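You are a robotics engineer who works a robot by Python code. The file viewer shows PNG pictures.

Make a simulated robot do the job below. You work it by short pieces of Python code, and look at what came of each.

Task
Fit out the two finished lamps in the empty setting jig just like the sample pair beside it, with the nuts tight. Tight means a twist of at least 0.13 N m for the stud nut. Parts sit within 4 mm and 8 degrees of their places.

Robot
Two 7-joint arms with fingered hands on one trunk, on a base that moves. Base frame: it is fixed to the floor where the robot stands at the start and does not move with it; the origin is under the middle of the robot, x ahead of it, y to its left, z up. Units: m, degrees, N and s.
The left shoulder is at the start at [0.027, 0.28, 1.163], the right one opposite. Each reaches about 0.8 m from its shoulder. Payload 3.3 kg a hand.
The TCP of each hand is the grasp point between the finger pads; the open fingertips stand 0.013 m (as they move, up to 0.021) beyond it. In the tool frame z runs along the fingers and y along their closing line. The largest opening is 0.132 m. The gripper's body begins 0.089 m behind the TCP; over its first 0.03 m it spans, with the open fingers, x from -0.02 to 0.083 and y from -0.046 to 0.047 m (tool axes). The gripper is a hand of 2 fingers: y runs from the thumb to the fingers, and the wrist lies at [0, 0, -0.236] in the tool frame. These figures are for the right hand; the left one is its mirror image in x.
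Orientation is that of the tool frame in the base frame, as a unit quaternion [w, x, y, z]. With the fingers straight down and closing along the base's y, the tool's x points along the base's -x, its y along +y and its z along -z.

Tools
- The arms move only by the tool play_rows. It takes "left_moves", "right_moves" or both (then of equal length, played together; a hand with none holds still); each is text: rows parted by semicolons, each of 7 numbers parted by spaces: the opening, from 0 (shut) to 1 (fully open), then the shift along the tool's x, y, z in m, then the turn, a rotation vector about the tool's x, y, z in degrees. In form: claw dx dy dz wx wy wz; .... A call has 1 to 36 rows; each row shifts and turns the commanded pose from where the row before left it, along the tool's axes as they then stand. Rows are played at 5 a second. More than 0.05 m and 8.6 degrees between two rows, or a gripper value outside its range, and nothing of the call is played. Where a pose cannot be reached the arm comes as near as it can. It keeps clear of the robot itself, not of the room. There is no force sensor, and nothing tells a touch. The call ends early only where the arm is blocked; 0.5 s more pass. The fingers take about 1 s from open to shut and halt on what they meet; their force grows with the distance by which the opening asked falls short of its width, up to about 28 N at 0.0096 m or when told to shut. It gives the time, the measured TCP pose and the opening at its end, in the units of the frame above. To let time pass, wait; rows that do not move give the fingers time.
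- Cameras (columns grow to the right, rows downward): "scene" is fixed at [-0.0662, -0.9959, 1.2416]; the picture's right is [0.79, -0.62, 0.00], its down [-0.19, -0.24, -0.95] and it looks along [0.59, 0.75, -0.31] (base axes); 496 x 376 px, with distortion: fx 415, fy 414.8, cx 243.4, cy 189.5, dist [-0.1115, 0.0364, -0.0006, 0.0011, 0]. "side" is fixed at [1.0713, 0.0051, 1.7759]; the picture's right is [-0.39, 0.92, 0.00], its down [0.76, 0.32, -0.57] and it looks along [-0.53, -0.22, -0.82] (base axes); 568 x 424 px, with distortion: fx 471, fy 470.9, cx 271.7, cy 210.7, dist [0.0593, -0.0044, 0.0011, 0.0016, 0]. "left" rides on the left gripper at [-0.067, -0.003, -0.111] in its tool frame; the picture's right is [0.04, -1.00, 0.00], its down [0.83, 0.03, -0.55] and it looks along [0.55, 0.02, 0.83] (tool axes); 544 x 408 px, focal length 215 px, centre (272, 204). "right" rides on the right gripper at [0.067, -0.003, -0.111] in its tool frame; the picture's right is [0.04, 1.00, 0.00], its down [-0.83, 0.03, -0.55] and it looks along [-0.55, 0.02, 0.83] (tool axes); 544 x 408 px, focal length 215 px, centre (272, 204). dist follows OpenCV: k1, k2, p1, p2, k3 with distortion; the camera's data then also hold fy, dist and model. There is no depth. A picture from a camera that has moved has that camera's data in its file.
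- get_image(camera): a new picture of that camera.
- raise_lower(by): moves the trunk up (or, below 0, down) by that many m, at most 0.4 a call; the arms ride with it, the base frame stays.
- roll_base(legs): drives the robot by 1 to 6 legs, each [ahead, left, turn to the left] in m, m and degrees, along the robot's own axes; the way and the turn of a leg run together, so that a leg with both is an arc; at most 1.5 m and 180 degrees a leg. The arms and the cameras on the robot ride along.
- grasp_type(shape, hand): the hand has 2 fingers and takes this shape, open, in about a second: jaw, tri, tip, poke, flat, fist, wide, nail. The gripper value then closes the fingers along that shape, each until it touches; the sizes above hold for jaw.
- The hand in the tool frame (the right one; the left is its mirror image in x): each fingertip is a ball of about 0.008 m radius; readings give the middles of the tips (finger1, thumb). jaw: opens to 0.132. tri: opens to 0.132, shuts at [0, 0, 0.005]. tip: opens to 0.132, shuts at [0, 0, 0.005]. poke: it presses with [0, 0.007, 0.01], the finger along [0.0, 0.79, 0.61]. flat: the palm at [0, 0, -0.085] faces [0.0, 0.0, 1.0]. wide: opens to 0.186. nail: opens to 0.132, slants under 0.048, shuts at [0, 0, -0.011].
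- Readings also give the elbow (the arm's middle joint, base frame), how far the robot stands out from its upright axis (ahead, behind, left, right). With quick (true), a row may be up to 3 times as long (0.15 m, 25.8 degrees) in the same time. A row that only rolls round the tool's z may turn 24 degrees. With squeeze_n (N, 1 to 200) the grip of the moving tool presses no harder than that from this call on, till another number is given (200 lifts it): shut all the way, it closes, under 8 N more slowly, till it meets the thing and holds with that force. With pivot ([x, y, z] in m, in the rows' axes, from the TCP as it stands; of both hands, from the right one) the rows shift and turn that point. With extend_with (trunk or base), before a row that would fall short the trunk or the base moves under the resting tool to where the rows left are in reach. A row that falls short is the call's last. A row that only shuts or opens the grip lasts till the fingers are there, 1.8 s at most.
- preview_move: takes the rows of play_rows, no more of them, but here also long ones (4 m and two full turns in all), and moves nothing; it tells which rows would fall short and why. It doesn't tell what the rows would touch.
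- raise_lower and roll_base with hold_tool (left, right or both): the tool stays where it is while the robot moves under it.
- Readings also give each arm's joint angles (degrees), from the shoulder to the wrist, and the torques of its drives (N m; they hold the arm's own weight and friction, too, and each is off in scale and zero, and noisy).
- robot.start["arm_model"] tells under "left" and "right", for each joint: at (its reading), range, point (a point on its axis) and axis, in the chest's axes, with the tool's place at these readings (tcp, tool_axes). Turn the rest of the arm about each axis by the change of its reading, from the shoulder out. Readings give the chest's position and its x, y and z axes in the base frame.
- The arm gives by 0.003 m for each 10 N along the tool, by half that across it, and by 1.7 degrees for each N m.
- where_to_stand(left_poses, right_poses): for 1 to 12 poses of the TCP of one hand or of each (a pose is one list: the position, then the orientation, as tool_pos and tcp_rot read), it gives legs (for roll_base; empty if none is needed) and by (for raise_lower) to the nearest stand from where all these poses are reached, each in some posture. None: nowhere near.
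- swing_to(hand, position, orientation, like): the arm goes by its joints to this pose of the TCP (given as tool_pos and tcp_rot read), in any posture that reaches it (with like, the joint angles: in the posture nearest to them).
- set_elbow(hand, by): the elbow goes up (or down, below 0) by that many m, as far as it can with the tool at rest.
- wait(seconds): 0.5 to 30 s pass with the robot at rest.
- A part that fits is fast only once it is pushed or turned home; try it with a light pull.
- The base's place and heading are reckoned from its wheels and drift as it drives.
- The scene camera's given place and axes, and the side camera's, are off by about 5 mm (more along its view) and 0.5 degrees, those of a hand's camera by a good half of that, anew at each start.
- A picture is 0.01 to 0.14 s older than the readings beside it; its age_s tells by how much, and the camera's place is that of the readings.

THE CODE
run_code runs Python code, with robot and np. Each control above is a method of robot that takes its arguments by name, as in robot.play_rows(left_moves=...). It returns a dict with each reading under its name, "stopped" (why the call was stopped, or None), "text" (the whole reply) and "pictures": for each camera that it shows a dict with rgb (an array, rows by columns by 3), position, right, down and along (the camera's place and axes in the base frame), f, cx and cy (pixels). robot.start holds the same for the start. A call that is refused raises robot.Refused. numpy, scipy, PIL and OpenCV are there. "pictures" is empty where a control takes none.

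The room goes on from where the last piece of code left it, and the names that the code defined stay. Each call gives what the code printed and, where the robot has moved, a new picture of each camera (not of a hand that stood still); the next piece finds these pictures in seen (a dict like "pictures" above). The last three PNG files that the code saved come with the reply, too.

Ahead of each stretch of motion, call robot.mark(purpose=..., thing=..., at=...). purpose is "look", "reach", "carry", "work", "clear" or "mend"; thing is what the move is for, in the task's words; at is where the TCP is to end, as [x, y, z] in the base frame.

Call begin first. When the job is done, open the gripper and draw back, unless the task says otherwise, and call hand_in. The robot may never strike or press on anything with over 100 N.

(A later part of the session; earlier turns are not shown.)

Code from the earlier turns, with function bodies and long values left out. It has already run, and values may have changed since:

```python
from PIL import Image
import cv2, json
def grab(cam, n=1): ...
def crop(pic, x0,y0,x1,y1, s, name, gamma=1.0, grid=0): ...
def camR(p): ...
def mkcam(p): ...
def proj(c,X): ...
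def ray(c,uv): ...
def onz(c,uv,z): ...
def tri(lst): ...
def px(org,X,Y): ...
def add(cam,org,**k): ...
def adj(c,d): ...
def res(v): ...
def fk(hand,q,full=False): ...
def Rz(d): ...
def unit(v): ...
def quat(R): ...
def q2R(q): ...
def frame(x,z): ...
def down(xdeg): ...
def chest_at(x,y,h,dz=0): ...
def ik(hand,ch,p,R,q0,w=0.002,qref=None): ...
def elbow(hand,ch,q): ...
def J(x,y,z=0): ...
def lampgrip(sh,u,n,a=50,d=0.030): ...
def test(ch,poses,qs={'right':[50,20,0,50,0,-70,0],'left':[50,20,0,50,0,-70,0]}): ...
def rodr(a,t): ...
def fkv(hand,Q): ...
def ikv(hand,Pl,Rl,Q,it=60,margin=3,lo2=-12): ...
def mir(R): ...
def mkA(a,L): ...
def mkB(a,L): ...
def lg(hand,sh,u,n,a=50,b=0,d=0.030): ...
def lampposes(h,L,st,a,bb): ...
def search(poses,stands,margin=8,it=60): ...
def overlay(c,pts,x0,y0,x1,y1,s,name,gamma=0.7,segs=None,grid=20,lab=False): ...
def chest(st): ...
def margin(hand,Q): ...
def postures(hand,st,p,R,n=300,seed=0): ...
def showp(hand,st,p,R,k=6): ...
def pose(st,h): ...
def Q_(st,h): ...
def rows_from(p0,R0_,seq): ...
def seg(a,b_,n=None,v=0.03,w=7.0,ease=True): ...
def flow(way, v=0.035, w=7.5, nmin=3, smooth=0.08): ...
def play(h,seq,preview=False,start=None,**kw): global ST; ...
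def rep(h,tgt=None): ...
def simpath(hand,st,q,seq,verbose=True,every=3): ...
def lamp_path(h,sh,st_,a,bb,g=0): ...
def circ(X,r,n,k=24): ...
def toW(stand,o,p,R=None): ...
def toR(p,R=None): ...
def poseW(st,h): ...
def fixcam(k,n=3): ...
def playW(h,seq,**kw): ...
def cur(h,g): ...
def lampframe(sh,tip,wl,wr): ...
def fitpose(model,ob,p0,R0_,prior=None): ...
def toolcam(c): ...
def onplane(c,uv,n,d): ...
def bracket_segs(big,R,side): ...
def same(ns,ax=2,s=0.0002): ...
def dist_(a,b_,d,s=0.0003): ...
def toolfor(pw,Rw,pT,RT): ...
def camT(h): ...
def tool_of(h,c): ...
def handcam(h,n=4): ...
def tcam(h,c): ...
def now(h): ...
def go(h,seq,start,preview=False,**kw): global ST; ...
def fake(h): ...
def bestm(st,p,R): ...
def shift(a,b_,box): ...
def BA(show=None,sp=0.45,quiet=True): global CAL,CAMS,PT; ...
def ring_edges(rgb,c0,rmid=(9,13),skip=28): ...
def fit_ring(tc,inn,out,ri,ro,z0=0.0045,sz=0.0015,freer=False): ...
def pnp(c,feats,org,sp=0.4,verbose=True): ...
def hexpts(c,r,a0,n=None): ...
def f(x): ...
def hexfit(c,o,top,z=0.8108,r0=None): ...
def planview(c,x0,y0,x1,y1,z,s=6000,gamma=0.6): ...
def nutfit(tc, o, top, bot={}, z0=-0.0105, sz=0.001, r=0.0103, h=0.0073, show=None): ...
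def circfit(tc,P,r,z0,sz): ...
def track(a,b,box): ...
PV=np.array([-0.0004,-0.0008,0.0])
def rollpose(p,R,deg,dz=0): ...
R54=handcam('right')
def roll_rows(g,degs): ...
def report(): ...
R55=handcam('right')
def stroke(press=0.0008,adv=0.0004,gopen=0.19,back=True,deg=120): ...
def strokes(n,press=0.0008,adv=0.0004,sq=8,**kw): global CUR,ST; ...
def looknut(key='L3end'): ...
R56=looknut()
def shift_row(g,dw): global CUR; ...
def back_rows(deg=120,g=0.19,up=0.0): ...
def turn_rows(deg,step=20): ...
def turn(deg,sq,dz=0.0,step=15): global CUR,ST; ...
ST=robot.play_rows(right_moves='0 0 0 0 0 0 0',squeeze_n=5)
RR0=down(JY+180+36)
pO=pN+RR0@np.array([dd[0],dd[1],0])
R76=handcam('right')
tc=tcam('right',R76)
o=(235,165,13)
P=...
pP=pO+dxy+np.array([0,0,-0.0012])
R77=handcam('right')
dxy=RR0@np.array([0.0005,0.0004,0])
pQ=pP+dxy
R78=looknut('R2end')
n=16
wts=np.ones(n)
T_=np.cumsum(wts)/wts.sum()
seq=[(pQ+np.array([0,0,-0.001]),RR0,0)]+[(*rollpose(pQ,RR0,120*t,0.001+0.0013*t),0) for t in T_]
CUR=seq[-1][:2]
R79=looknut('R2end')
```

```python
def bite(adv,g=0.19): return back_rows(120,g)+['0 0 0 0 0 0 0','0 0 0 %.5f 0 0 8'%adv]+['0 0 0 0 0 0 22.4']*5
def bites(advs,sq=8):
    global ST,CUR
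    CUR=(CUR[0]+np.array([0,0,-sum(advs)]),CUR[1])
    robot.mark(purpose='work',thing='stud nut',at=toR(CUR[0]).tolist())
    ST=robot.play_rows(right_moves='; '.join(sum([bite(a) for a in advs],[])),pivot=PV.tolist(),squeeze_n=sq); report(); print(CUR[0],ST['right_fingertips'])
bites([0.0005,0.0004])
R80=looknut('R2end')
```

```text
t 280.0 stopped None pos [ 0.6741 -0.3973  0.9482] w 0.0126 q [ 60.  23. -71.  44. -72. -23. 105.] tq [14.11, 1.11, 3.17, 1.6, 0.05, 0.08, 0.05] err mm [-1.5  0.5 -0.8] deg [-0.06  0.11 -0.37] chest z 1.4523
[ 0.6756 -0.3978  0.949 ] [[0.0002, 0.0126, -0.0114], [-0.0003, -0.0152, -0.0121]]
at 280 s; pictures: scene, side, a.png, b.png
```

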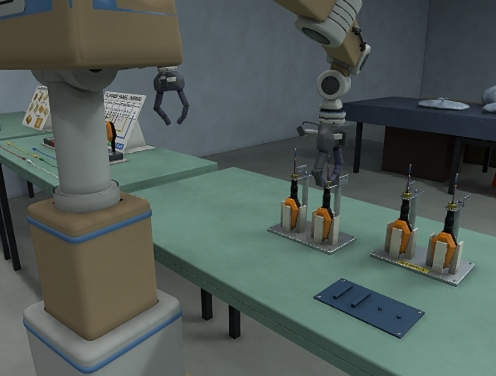

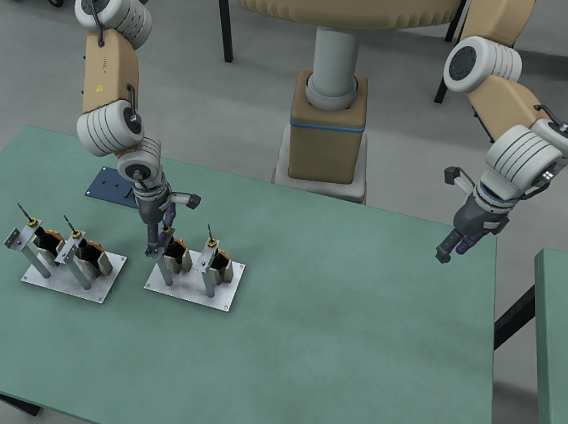

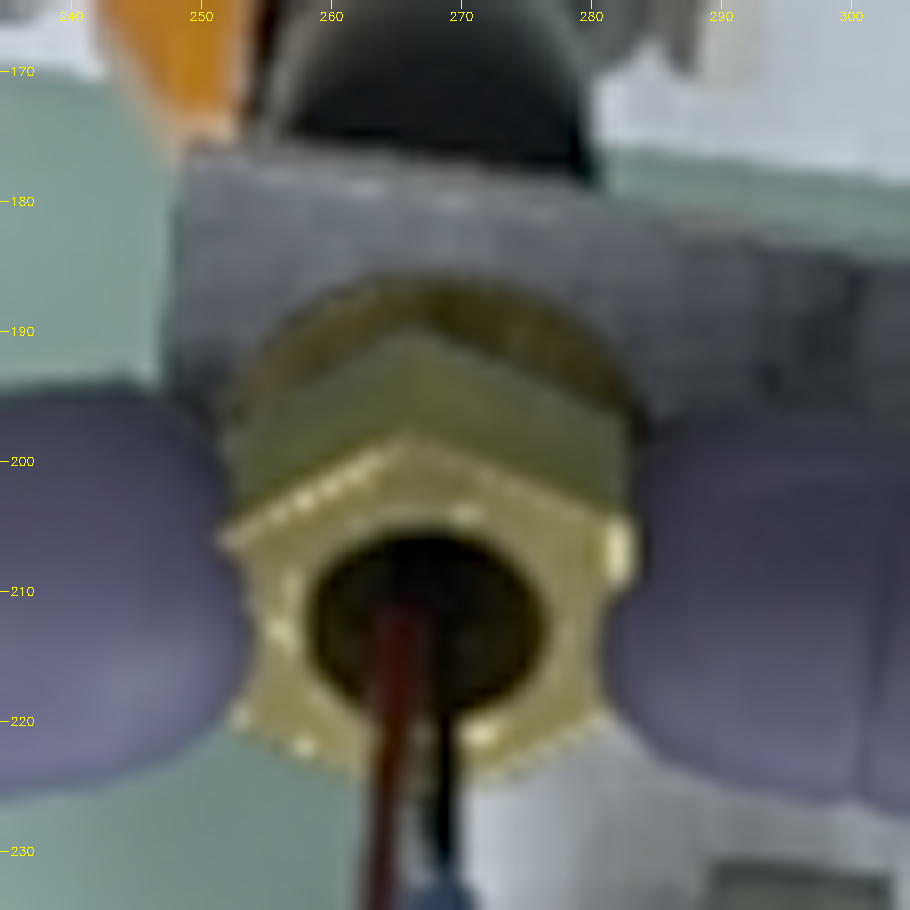

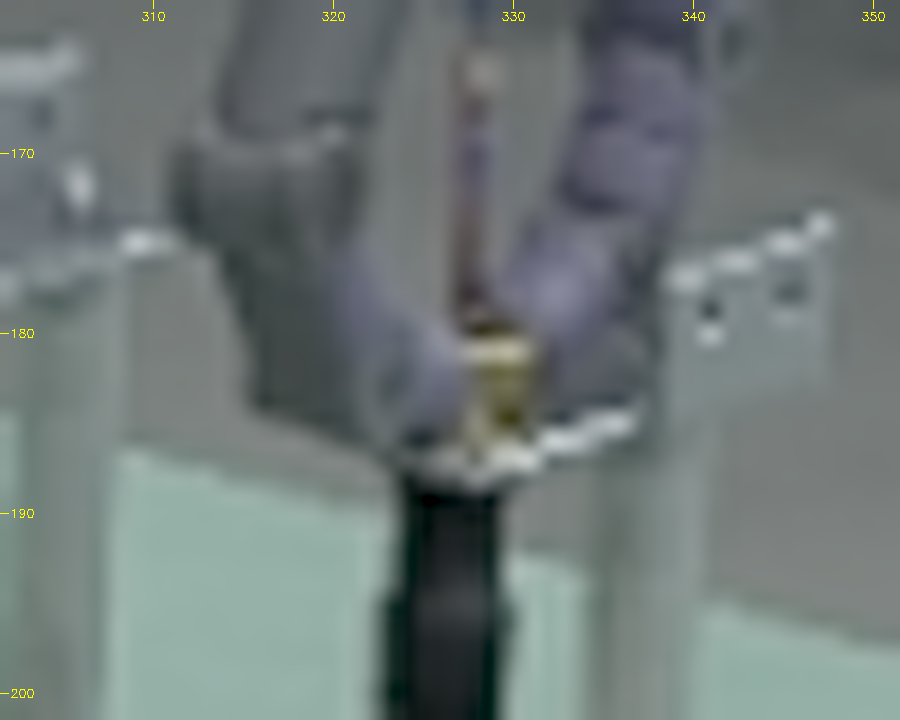

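```python
R80b=handcam('right',12)
def hole(c,cx,cy):
    a=np.asarray(c['rgb'],np.float32).mean(2)[cy-16:cy+14,cx-16:cx+16]
    a=cv2.resize(a,None,fx=14,fy=14,interpolation=cv2.INTER_CUBIC); return (255*np.clip(a/70,0,1)**0.7).astype(np.uint8)
top=np.concatenate([hole(R78,268,211),hole(R79,268,211),hole(R80b,268,211)],1)
bot=np.concatenate([hole(R54,268,211),hole(R55,268,211),hole(R56,268,211)],1)
Image.fromarray(np.concatenate([top,bot],0)).save('a.png')
A=crop(R79['S'],312,150,345,215,12,None,0.6,10); Bq=crop(R80['S'],312,150,345,215,12,None,0.6,10); C_=crop(R78['S'],312,150,345,215,12,None,0.6,10)
Image.fromarray(np.concatenate([C_,A,Bq],1)).save('b.png')
```

```text
at 280 s; pictures: a.png, b.png
```

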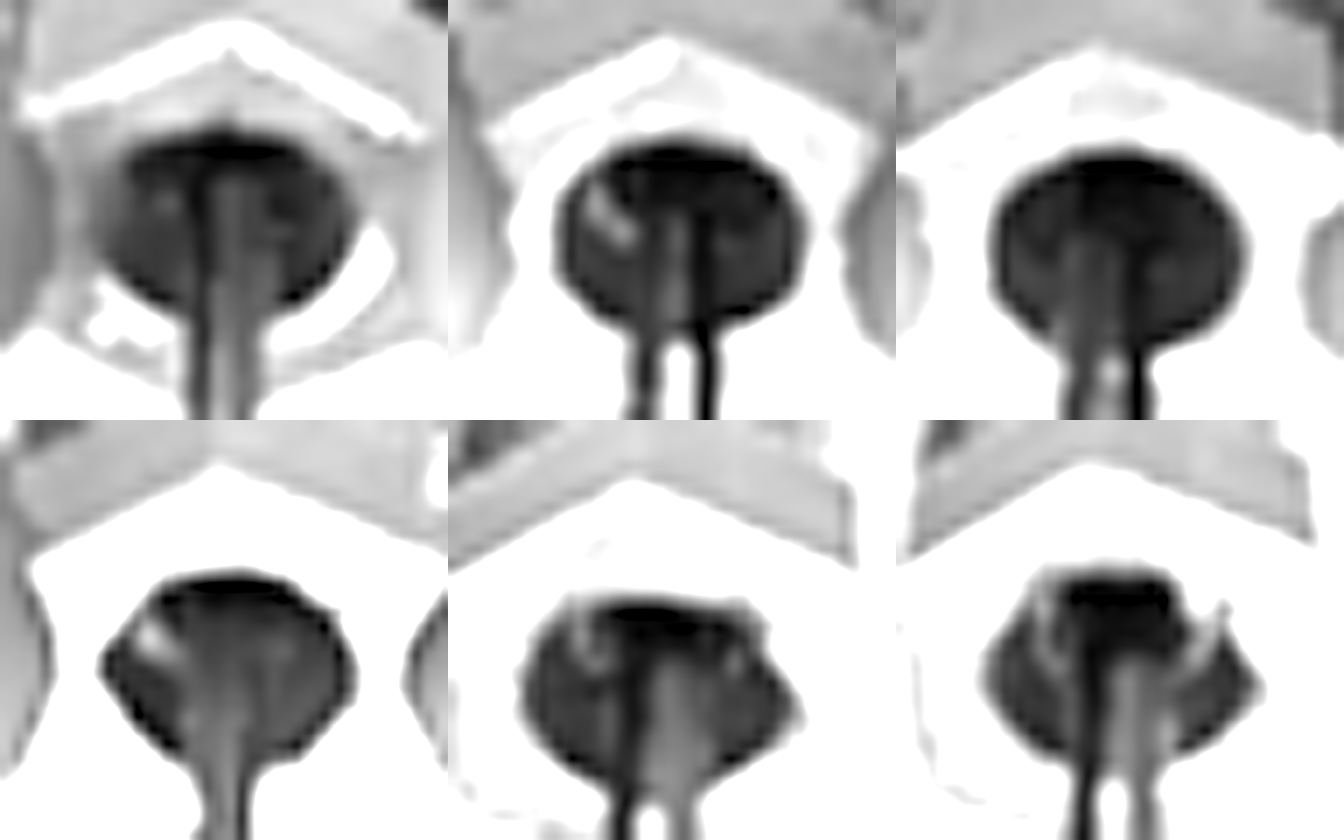

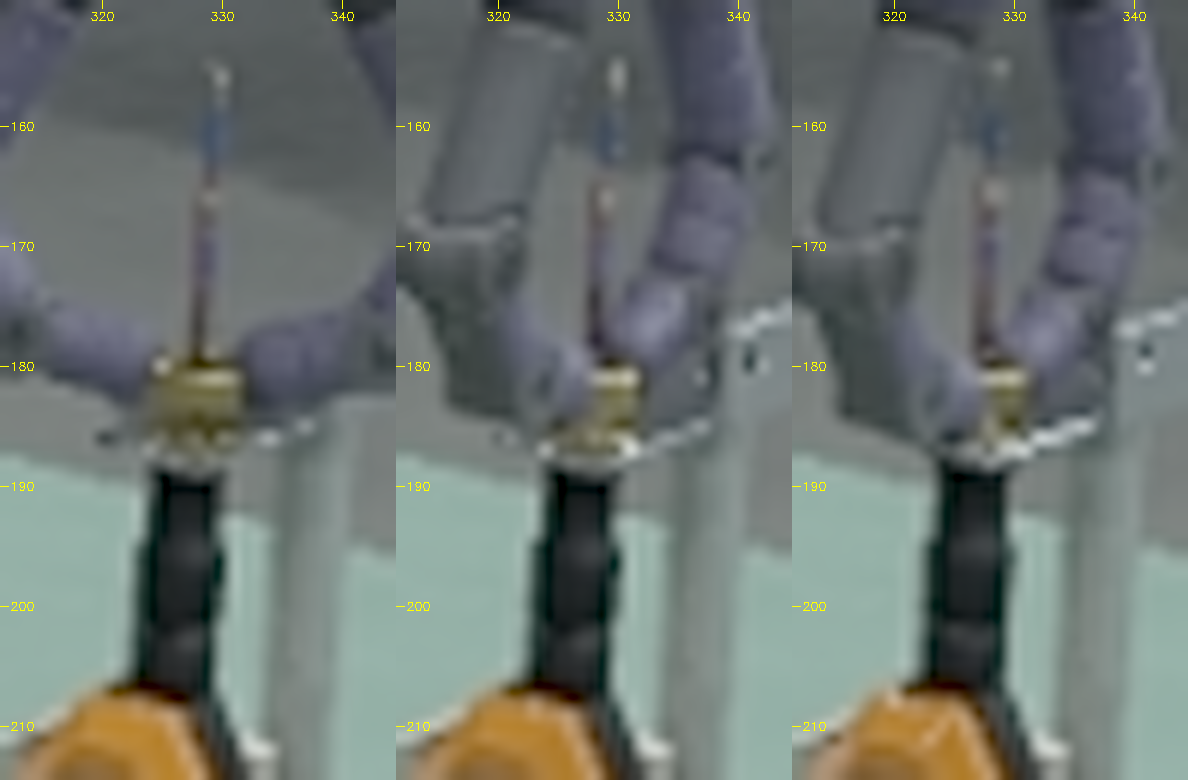

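```python
bites([0.0004,0.0004])
bites([0.0004,0.0004])
R81=looknut('R2end')
```

```text
t 289.0 stopped None pos [ 0.6742 -0.3977  0.9474] w 0.0135 q [ 60.  24. -73.  45. -72. -22. 107.] tq [13.76, 1.49, 3.11, 1.41, 0.16, -0.06, 0.08] err mm [-1.4  0.  -0.8] deg [ 0.07 -0.03 -0.35] chest z 1.4486
[ 0.6756 -0.3978  0.9482] [[-0.0004, 0.0135, -0.0107], [0.0008, -0.0148, -0.0121]]
t 298.7 stopped None pos [ 0.6733 -0.3975  0.9474] w 0.0139 q [ 59.  22. -70.  42. -72. -24. 104.] tq [14.66, 1.31, 3.46, 1.89, 0.15, 0.03, 0.08] err mm [-2.3  0.3 -0. ] deg [-0.12  0.19  0.17] chest z 1.4526
[ 0.6756 -0.3978  0.9474] [[-0.0003, 0.0146, -0.012], [0.0004, -0.0158, -0.0117]]
at 299 s; pictures: scene, side, a.png, b.png
```

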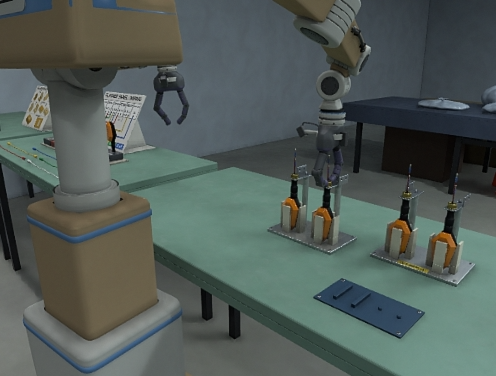

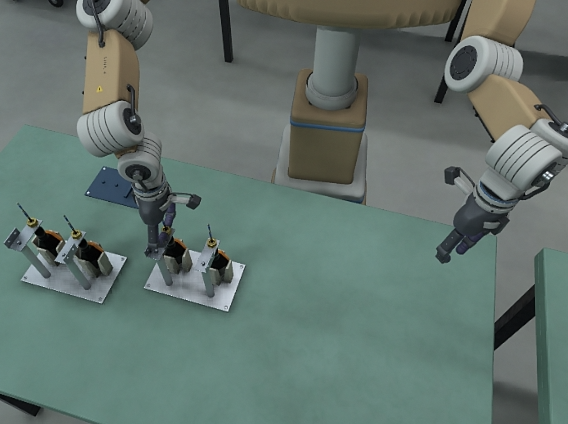

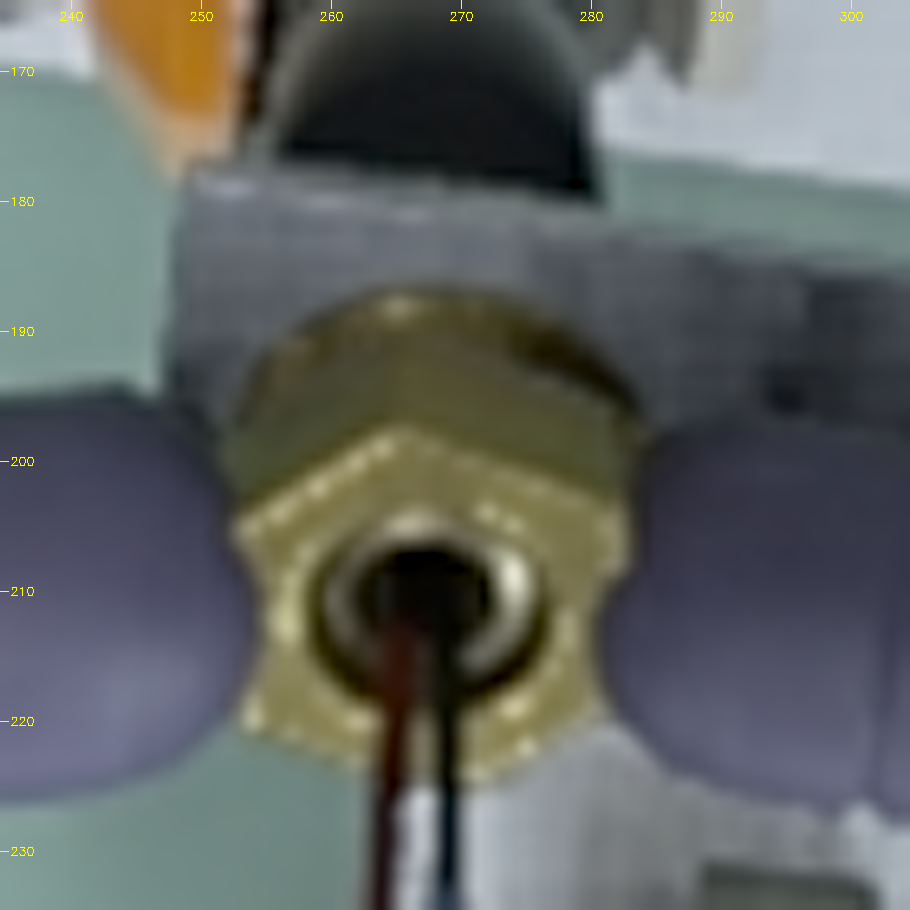

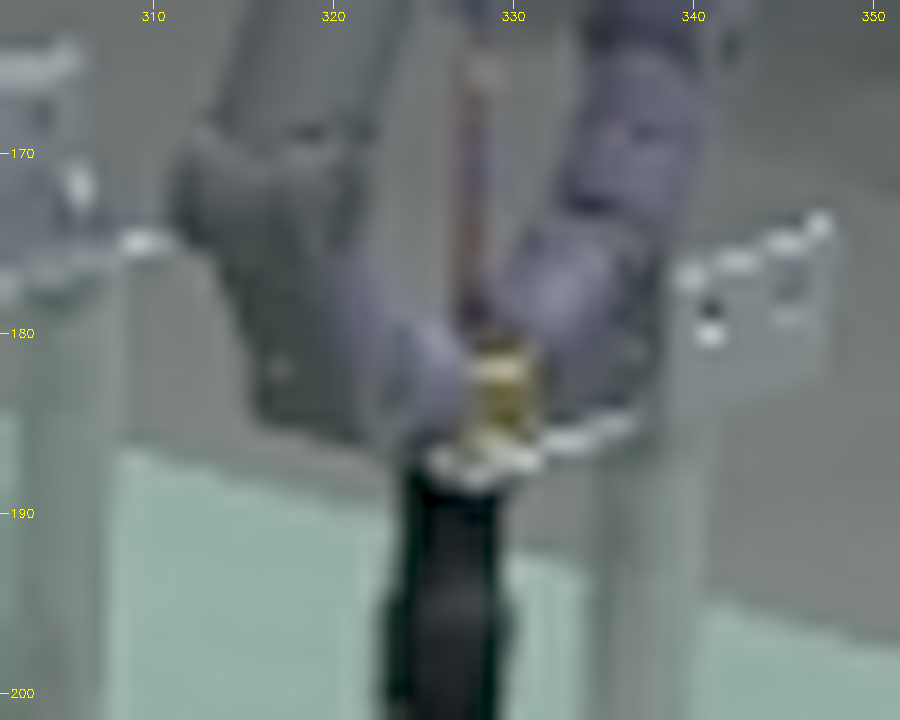

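```python
bites([0.0005,0.0005],sq=10)
R82=looknut('R2end')
```

```text
t 307.6 stopped None pos [ 0.6741 -0.3991  0.9477] w 0.0123 q [ 60.  23. -73.  43. -72. -22. 106.] tq [14.25, 1.61, 2.98, 1.64, 0.02, 0.09, 0.05] err mm [-1.5 -1.3  1.3] deg [ 0.04  0.07 -0.24] chest z 1.4512
[ 0.6756 -0.3978  0.9464] [[0.0007, 0.0144, -0.011], [-0.0001, -0.0147, -0.0113]]
at 308 s; pictures: scene, side, a.png, b.png
```

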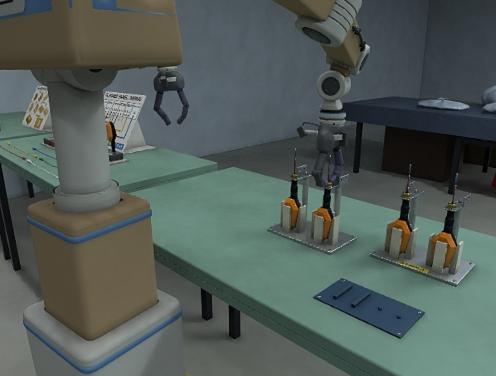

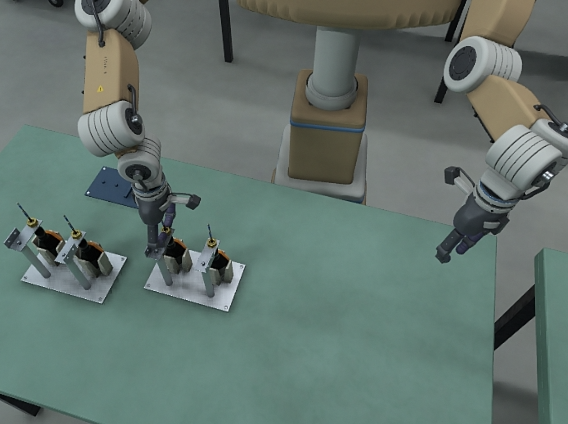

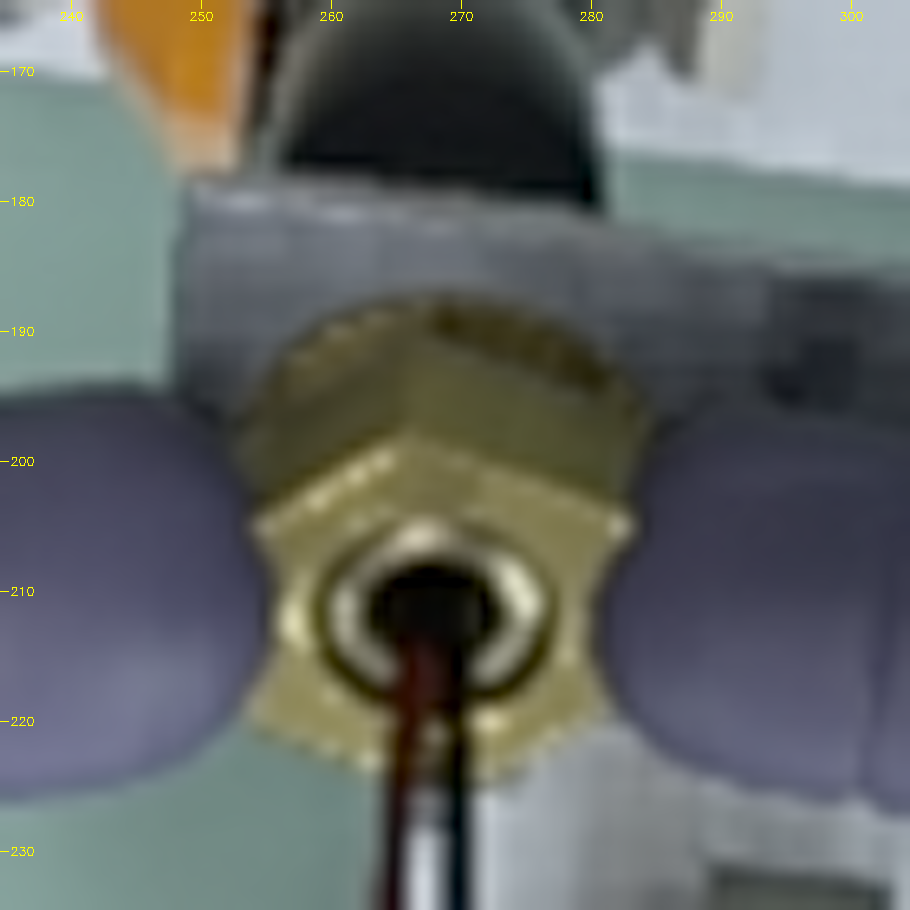

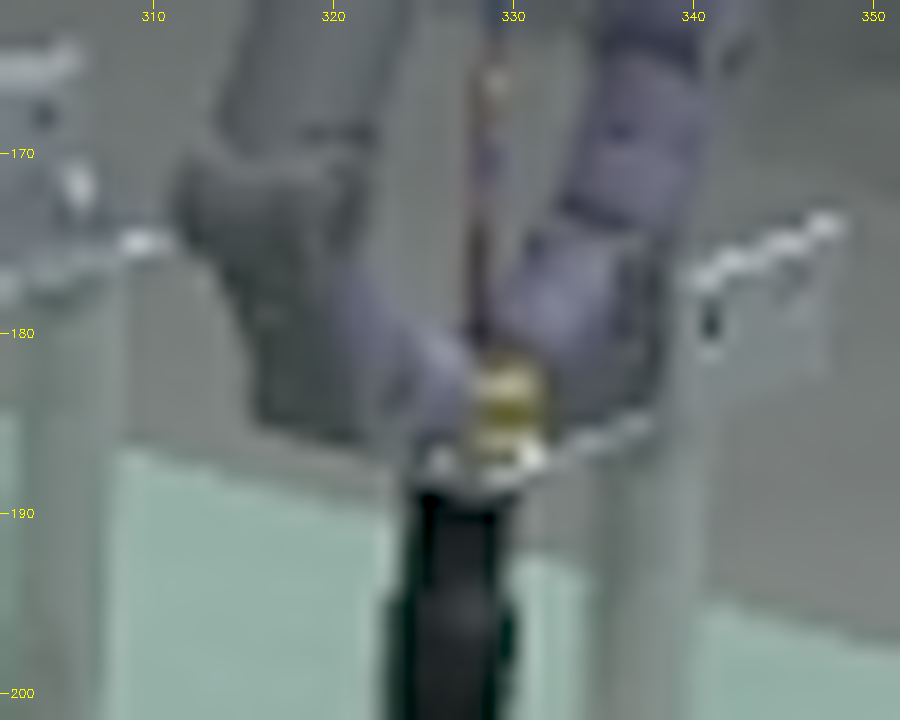

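```python
bites([0.0003],sq=14)
R83=looknut('R2end')
```

```text
t 312.4 stopped None pos [ 0.6746 -0.3976  0.9465] w 0.0110 q [ 59.  22. -70.  43. -72. -24. 104.] tq [13.91, 0.85, 3.28, 1.39, 0.28, 0.14, 0.02] err mm [-1.   0.2  0.4] deg [-0.01 -0.21 -0.3 ] chest z 1.4518
[ 0.6756 -0.3978  0.9461] [[-0.0003, 0.0122, -0.0112], [-0.0001, -0.0159, -0.0111]]
at 312 s; pictures: scene, side, a.png, b.png
```

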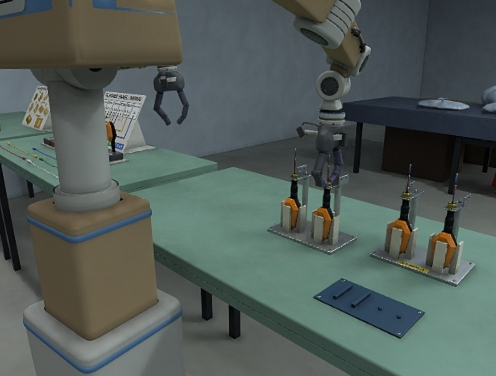

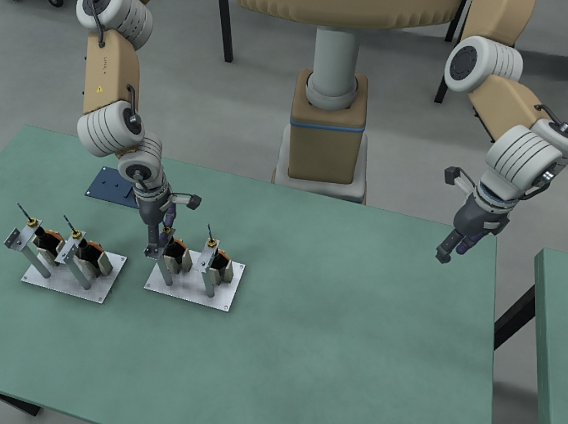

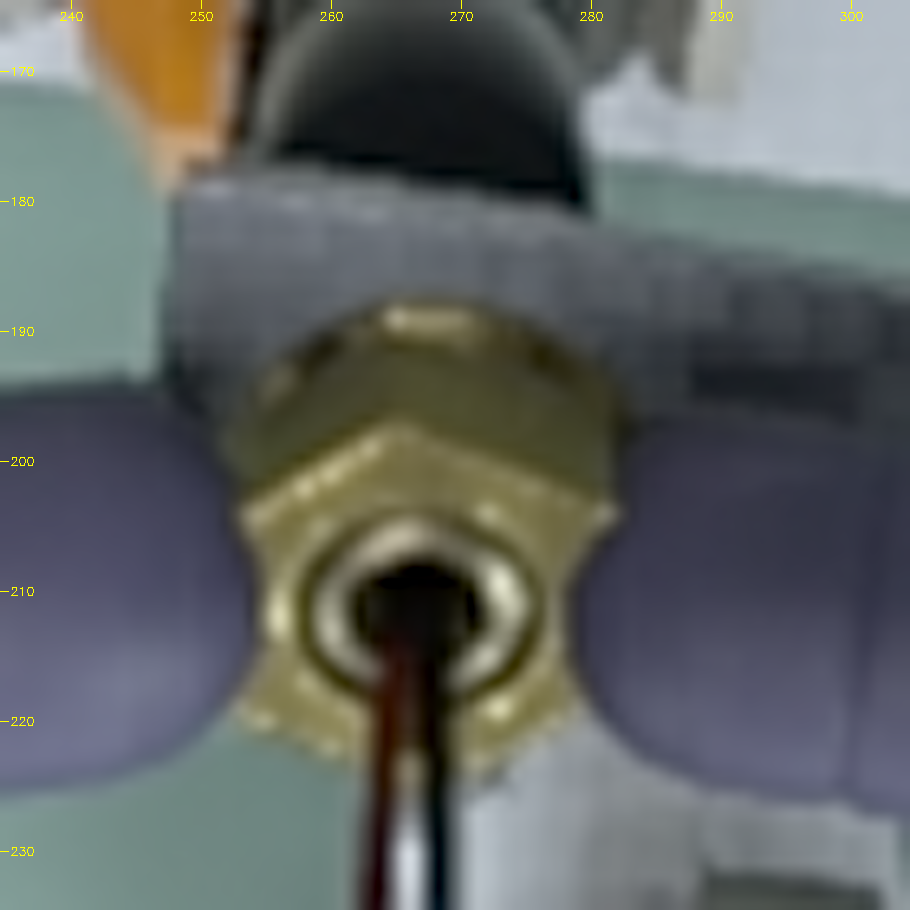

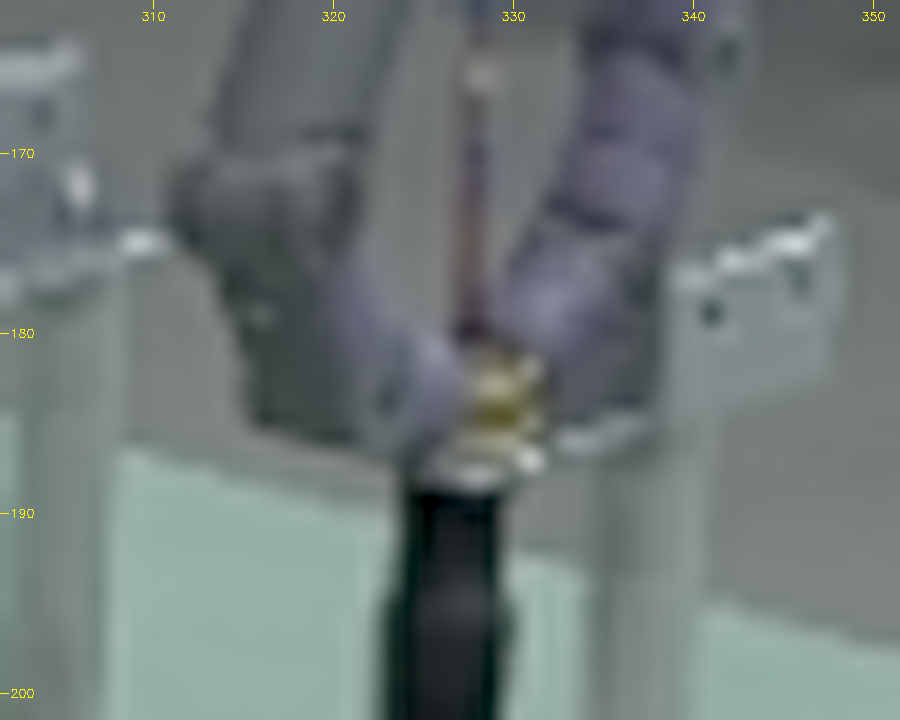

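```python
rows=back_rows(120,up=0.0002)+['0 0 0 0 0 0 0','0 0 0 0.0006 0 0 8']+turn_rows(77,16)
CUR=rollpose(CUR[0]+np.array([0,0,-0.0004]),CUR[1],-35)
robot.mark(purpose='work',thing='stud nut',at=toR(CUR[0]).tolist())
ST=robot.play_rows(right_moves='; '.join(rows),pivot=PV.tolist(),squeeze_n=18); report(); print(CUR[0],ST['right_fingertips'])
R84=looknut('R2end')
```

```text
t 317.2 stopped None pos [ 0.6737 -0.3967  0.9457] w 0.0115 q [ 61.  23. -78.  45. -70. -18.  73.] tq [13.47, 2.19, 2.87, 1.06, 0.11, -0.1, 0.09] err mm [-1.4  0.8  0. ] deg [ 0.04 -0.04 -0.12] chest z 1.4531
[ 0.6752 -0.3975  0.9457] [[0.0003, 0.0134, -0.0116], [0.0007, -0.0157, -0.0109]]
at 317 s; pictures: scene, right, side, a.png, b.png
```

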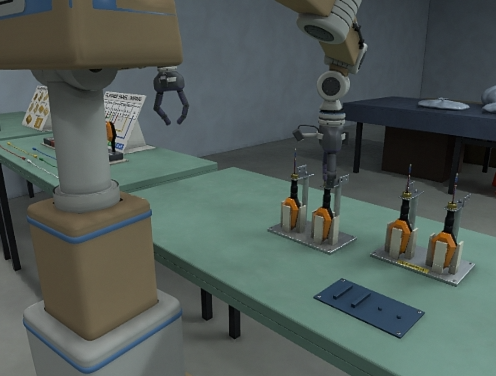

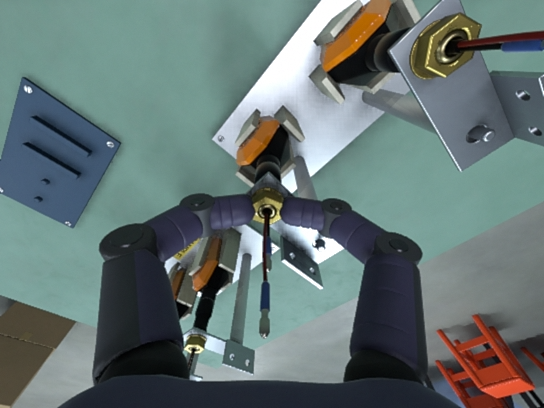

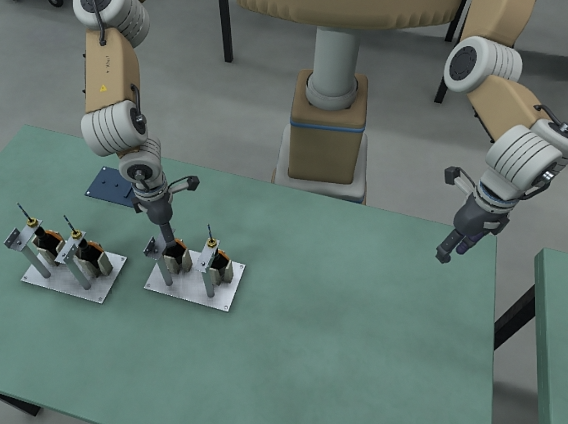

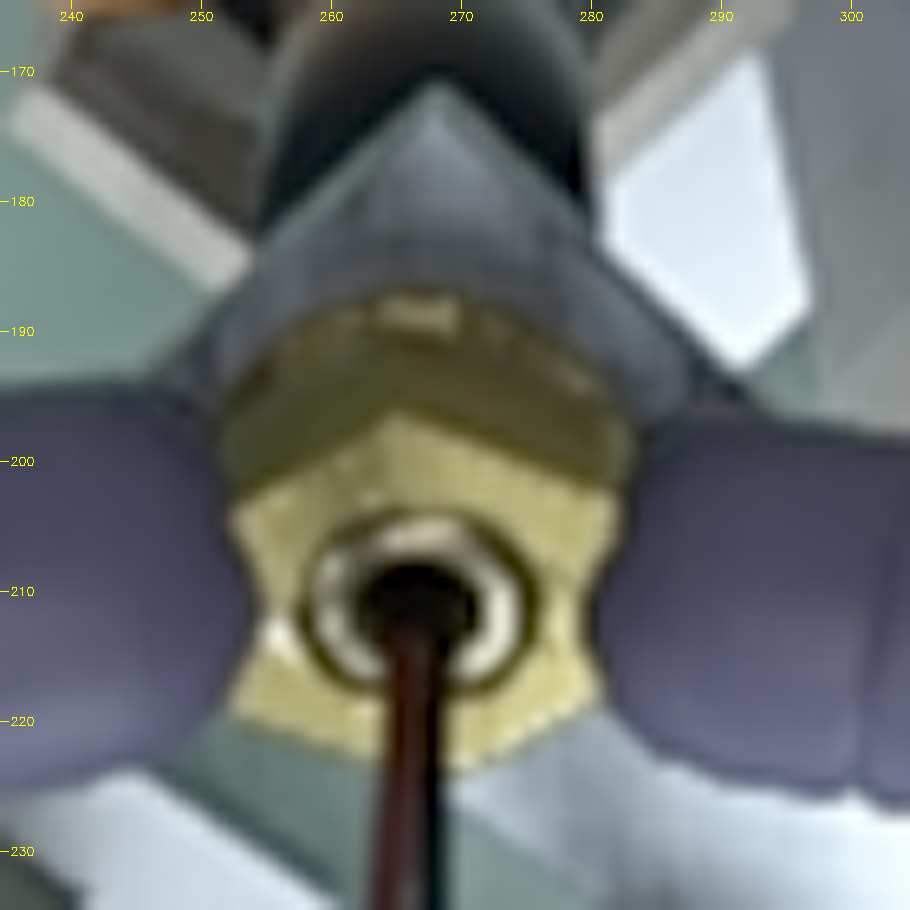

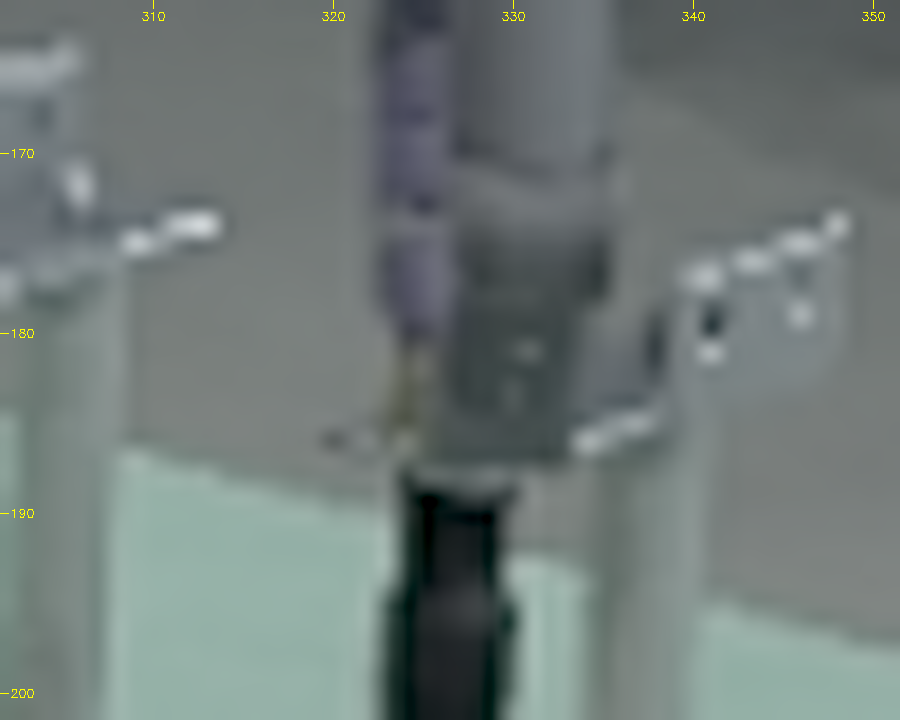

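```python
turn(35,18,0.0003,step=10)
R85=looknut('R2end')
```

```text
t 318.4 stopped None pos [ 0.6747 -0.3967  0.9466] w 0.0119 q [ 60.  23. -72.  44. -72. -23. 106.] tq [13.55, 1.92, 3.21, 1.8, -0.08, -0.02, -0.01] err mm [-0.9  1.   1.2] deg [-0.17 -0.11 -0.17] chest z 1.4502
[ 0.6756 -0.3978  0.9454] [[0.0003, 0.0134, -0.0116], [0.0007, -0.0157, -0.0109]]
at 318 s; pictures: scene, right, side, a.png, b.png
```

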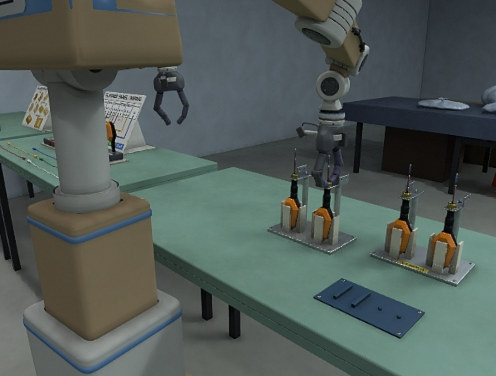

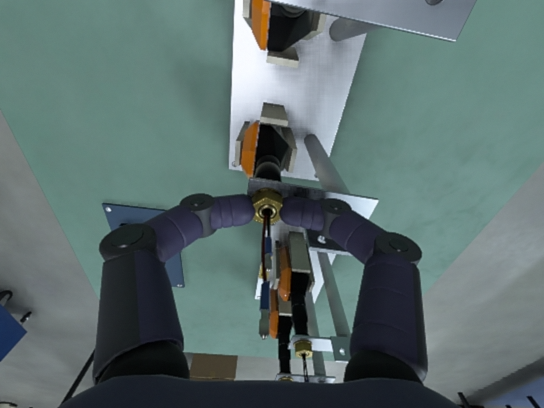

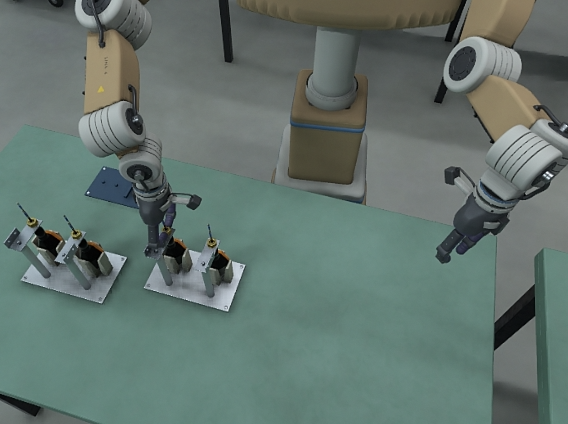

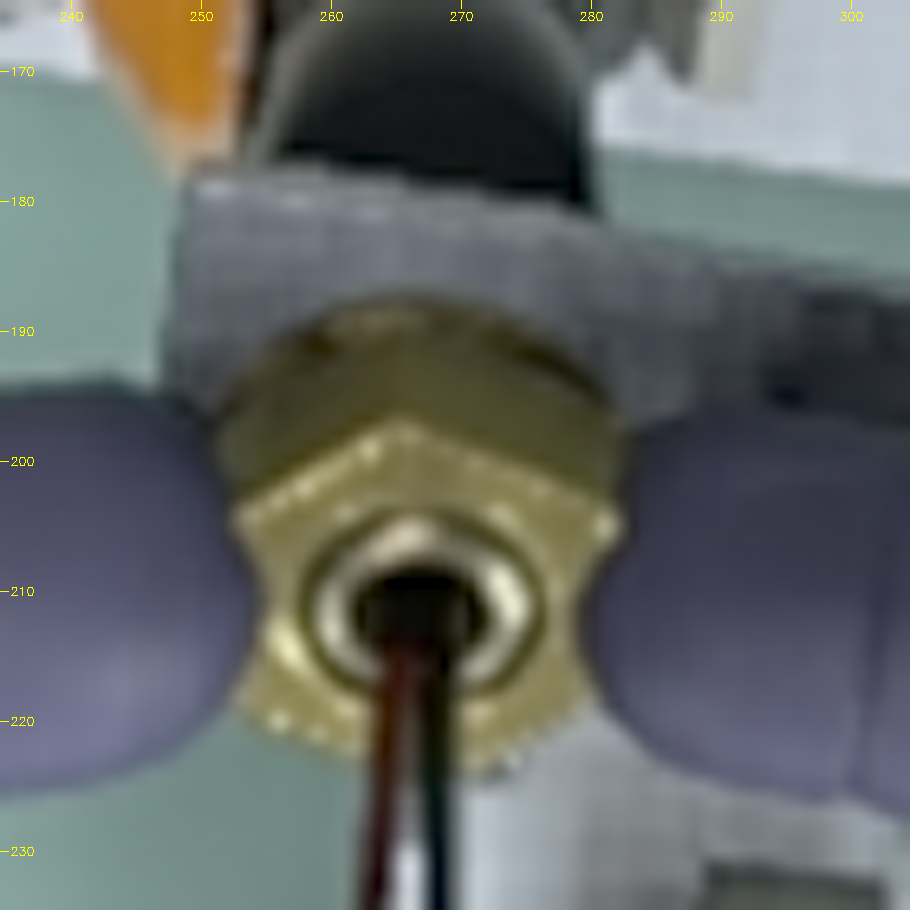

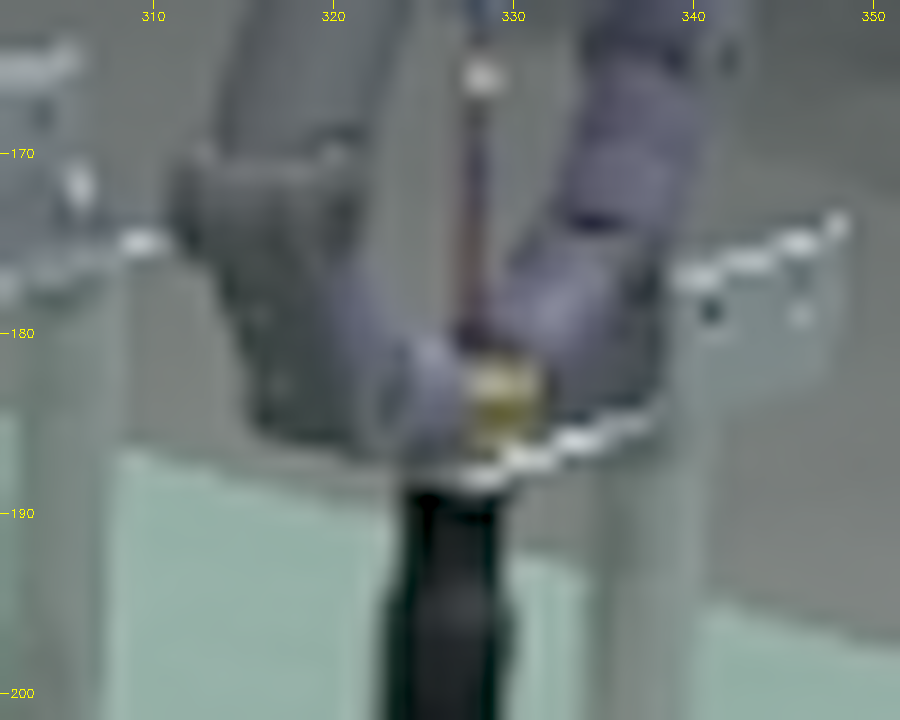

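```python
rows=back_rows(120,up=0.0009)+['0 0 0 0 0 0 0','0 0 0 0.0007 0 0 8']+turn_rows(37,13)
CUR=rollpose(CUR[0]+np.array([0,0,0.0002]),CUR[1],-75)
robot.mark(purpose='work',thing='stud nut',at=toR(CUR[0]).tolist())
ST=robot.play_rows(right_moves='; '.join(rows),pivot=PV.tolist(),squeeze_n=20); report(); print(CUR[0],ST['right_fingertips'])
R86=looknut('R2end')
```

```text
t 322.9 stopped None pos [ 0.6717 -0.3979  0.9454] w 0.0129 q [ 65.  24. -91.  49. -66. -10.  41.] tq [13.68, 1.31, 3.42, 0.25, 0.02, 0.07, 0.04] err mm [-2.8 -0.4 -0.2] deg [-0.13 -0.3  -0.29] chest z 1.452
[ 0.6745 -0.3975  0.9456] [[0.0001, 0.0145, -0.0113], [0.0007, -0.0157, -0.0109]]
at 323 s; pictures: scene, right, side, a.png, b.png
```

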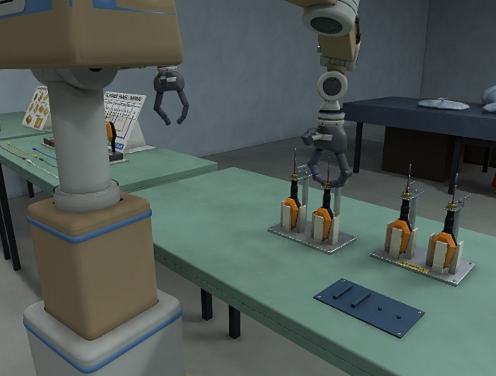

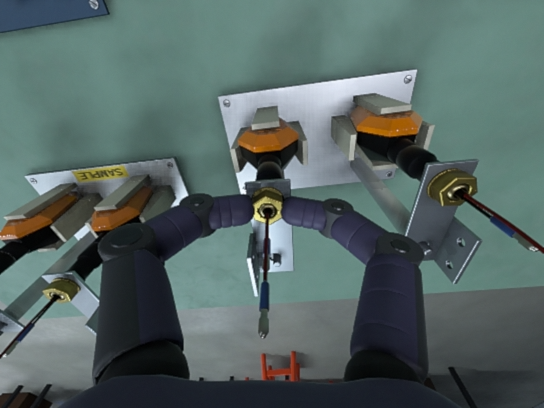

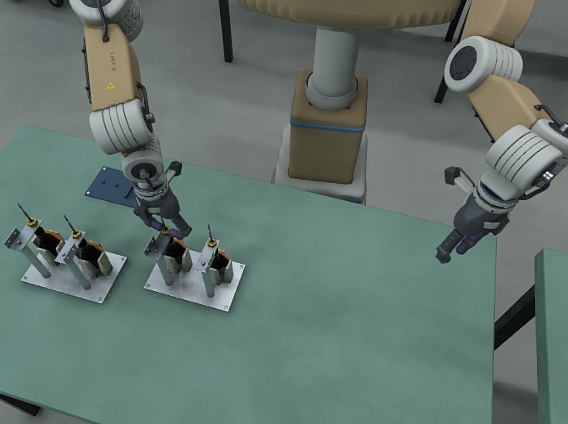

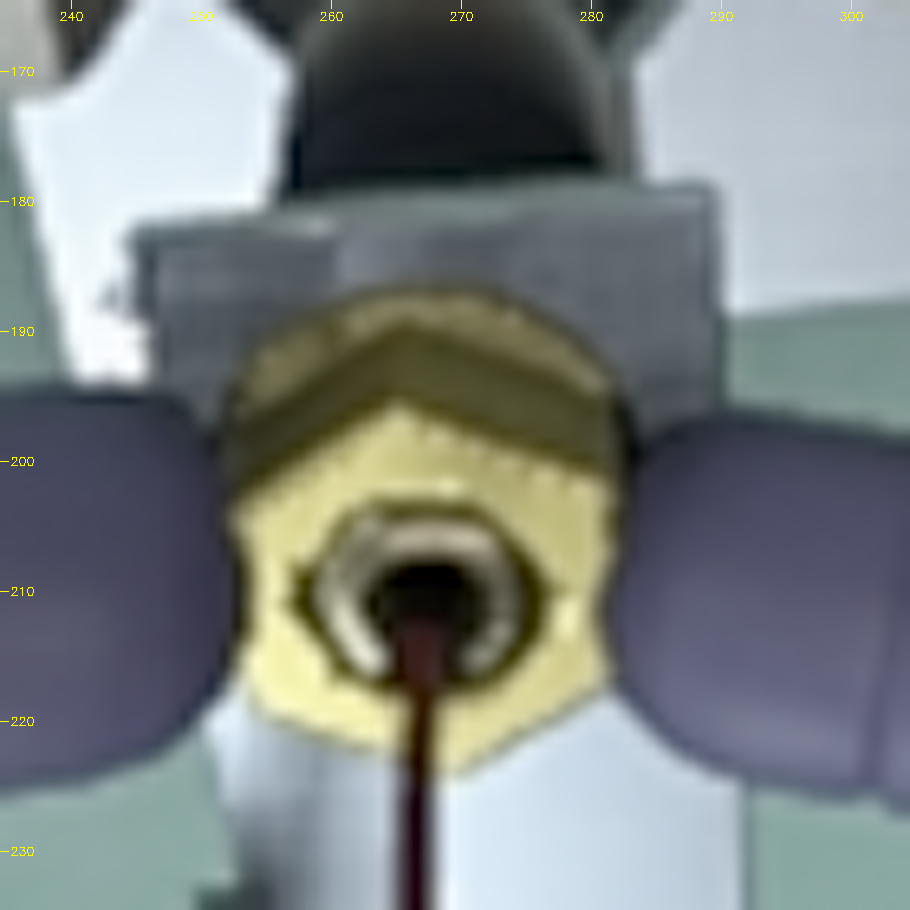

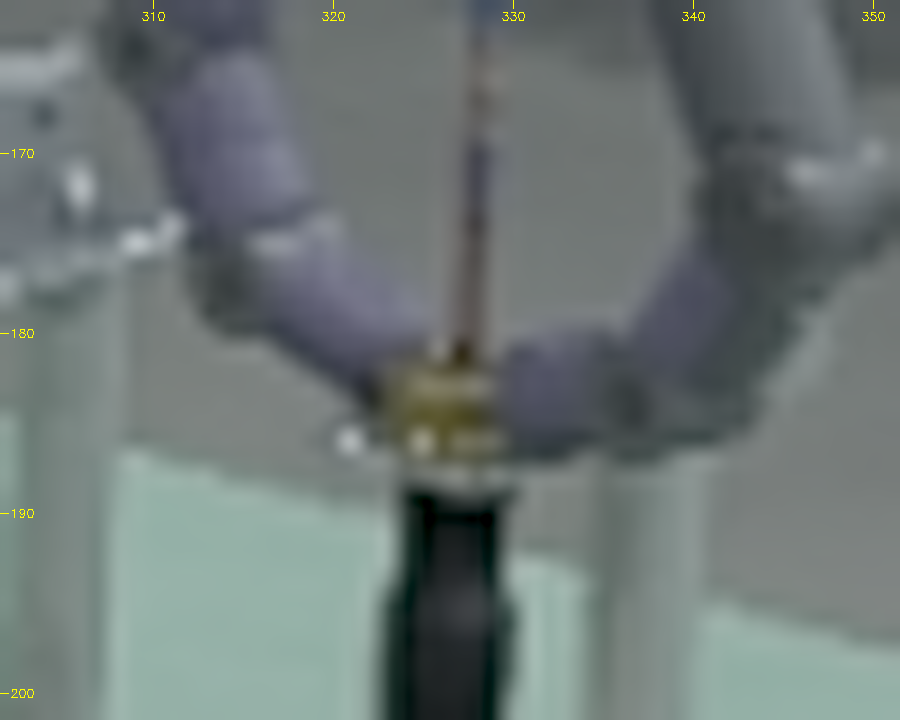

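```python
turn(40,20,0.0,step=10)
R87=looknut('R2end')
```

```text
t 324.1 stopped None pos [ 0.6748 -0.3959  0.9469] w 0.0130 q [ 62.  22. -79.  44. -70. -17.  74.] tq [13.98, 1.29, 3.29, 0.8, 0.58, -0.11, 0.12] err mm [-0.4  1.6  1.3] deg [-0.07 -0.01  0.01] chest z 1.453
[ 0.6752 -0.3975  0.9456] [[0.0001, 0.0145, -0.0113], [0.0007, -0.0157, -0.0109]]
at 324 s; pictures: scene, right, side, a.png, b.png
```

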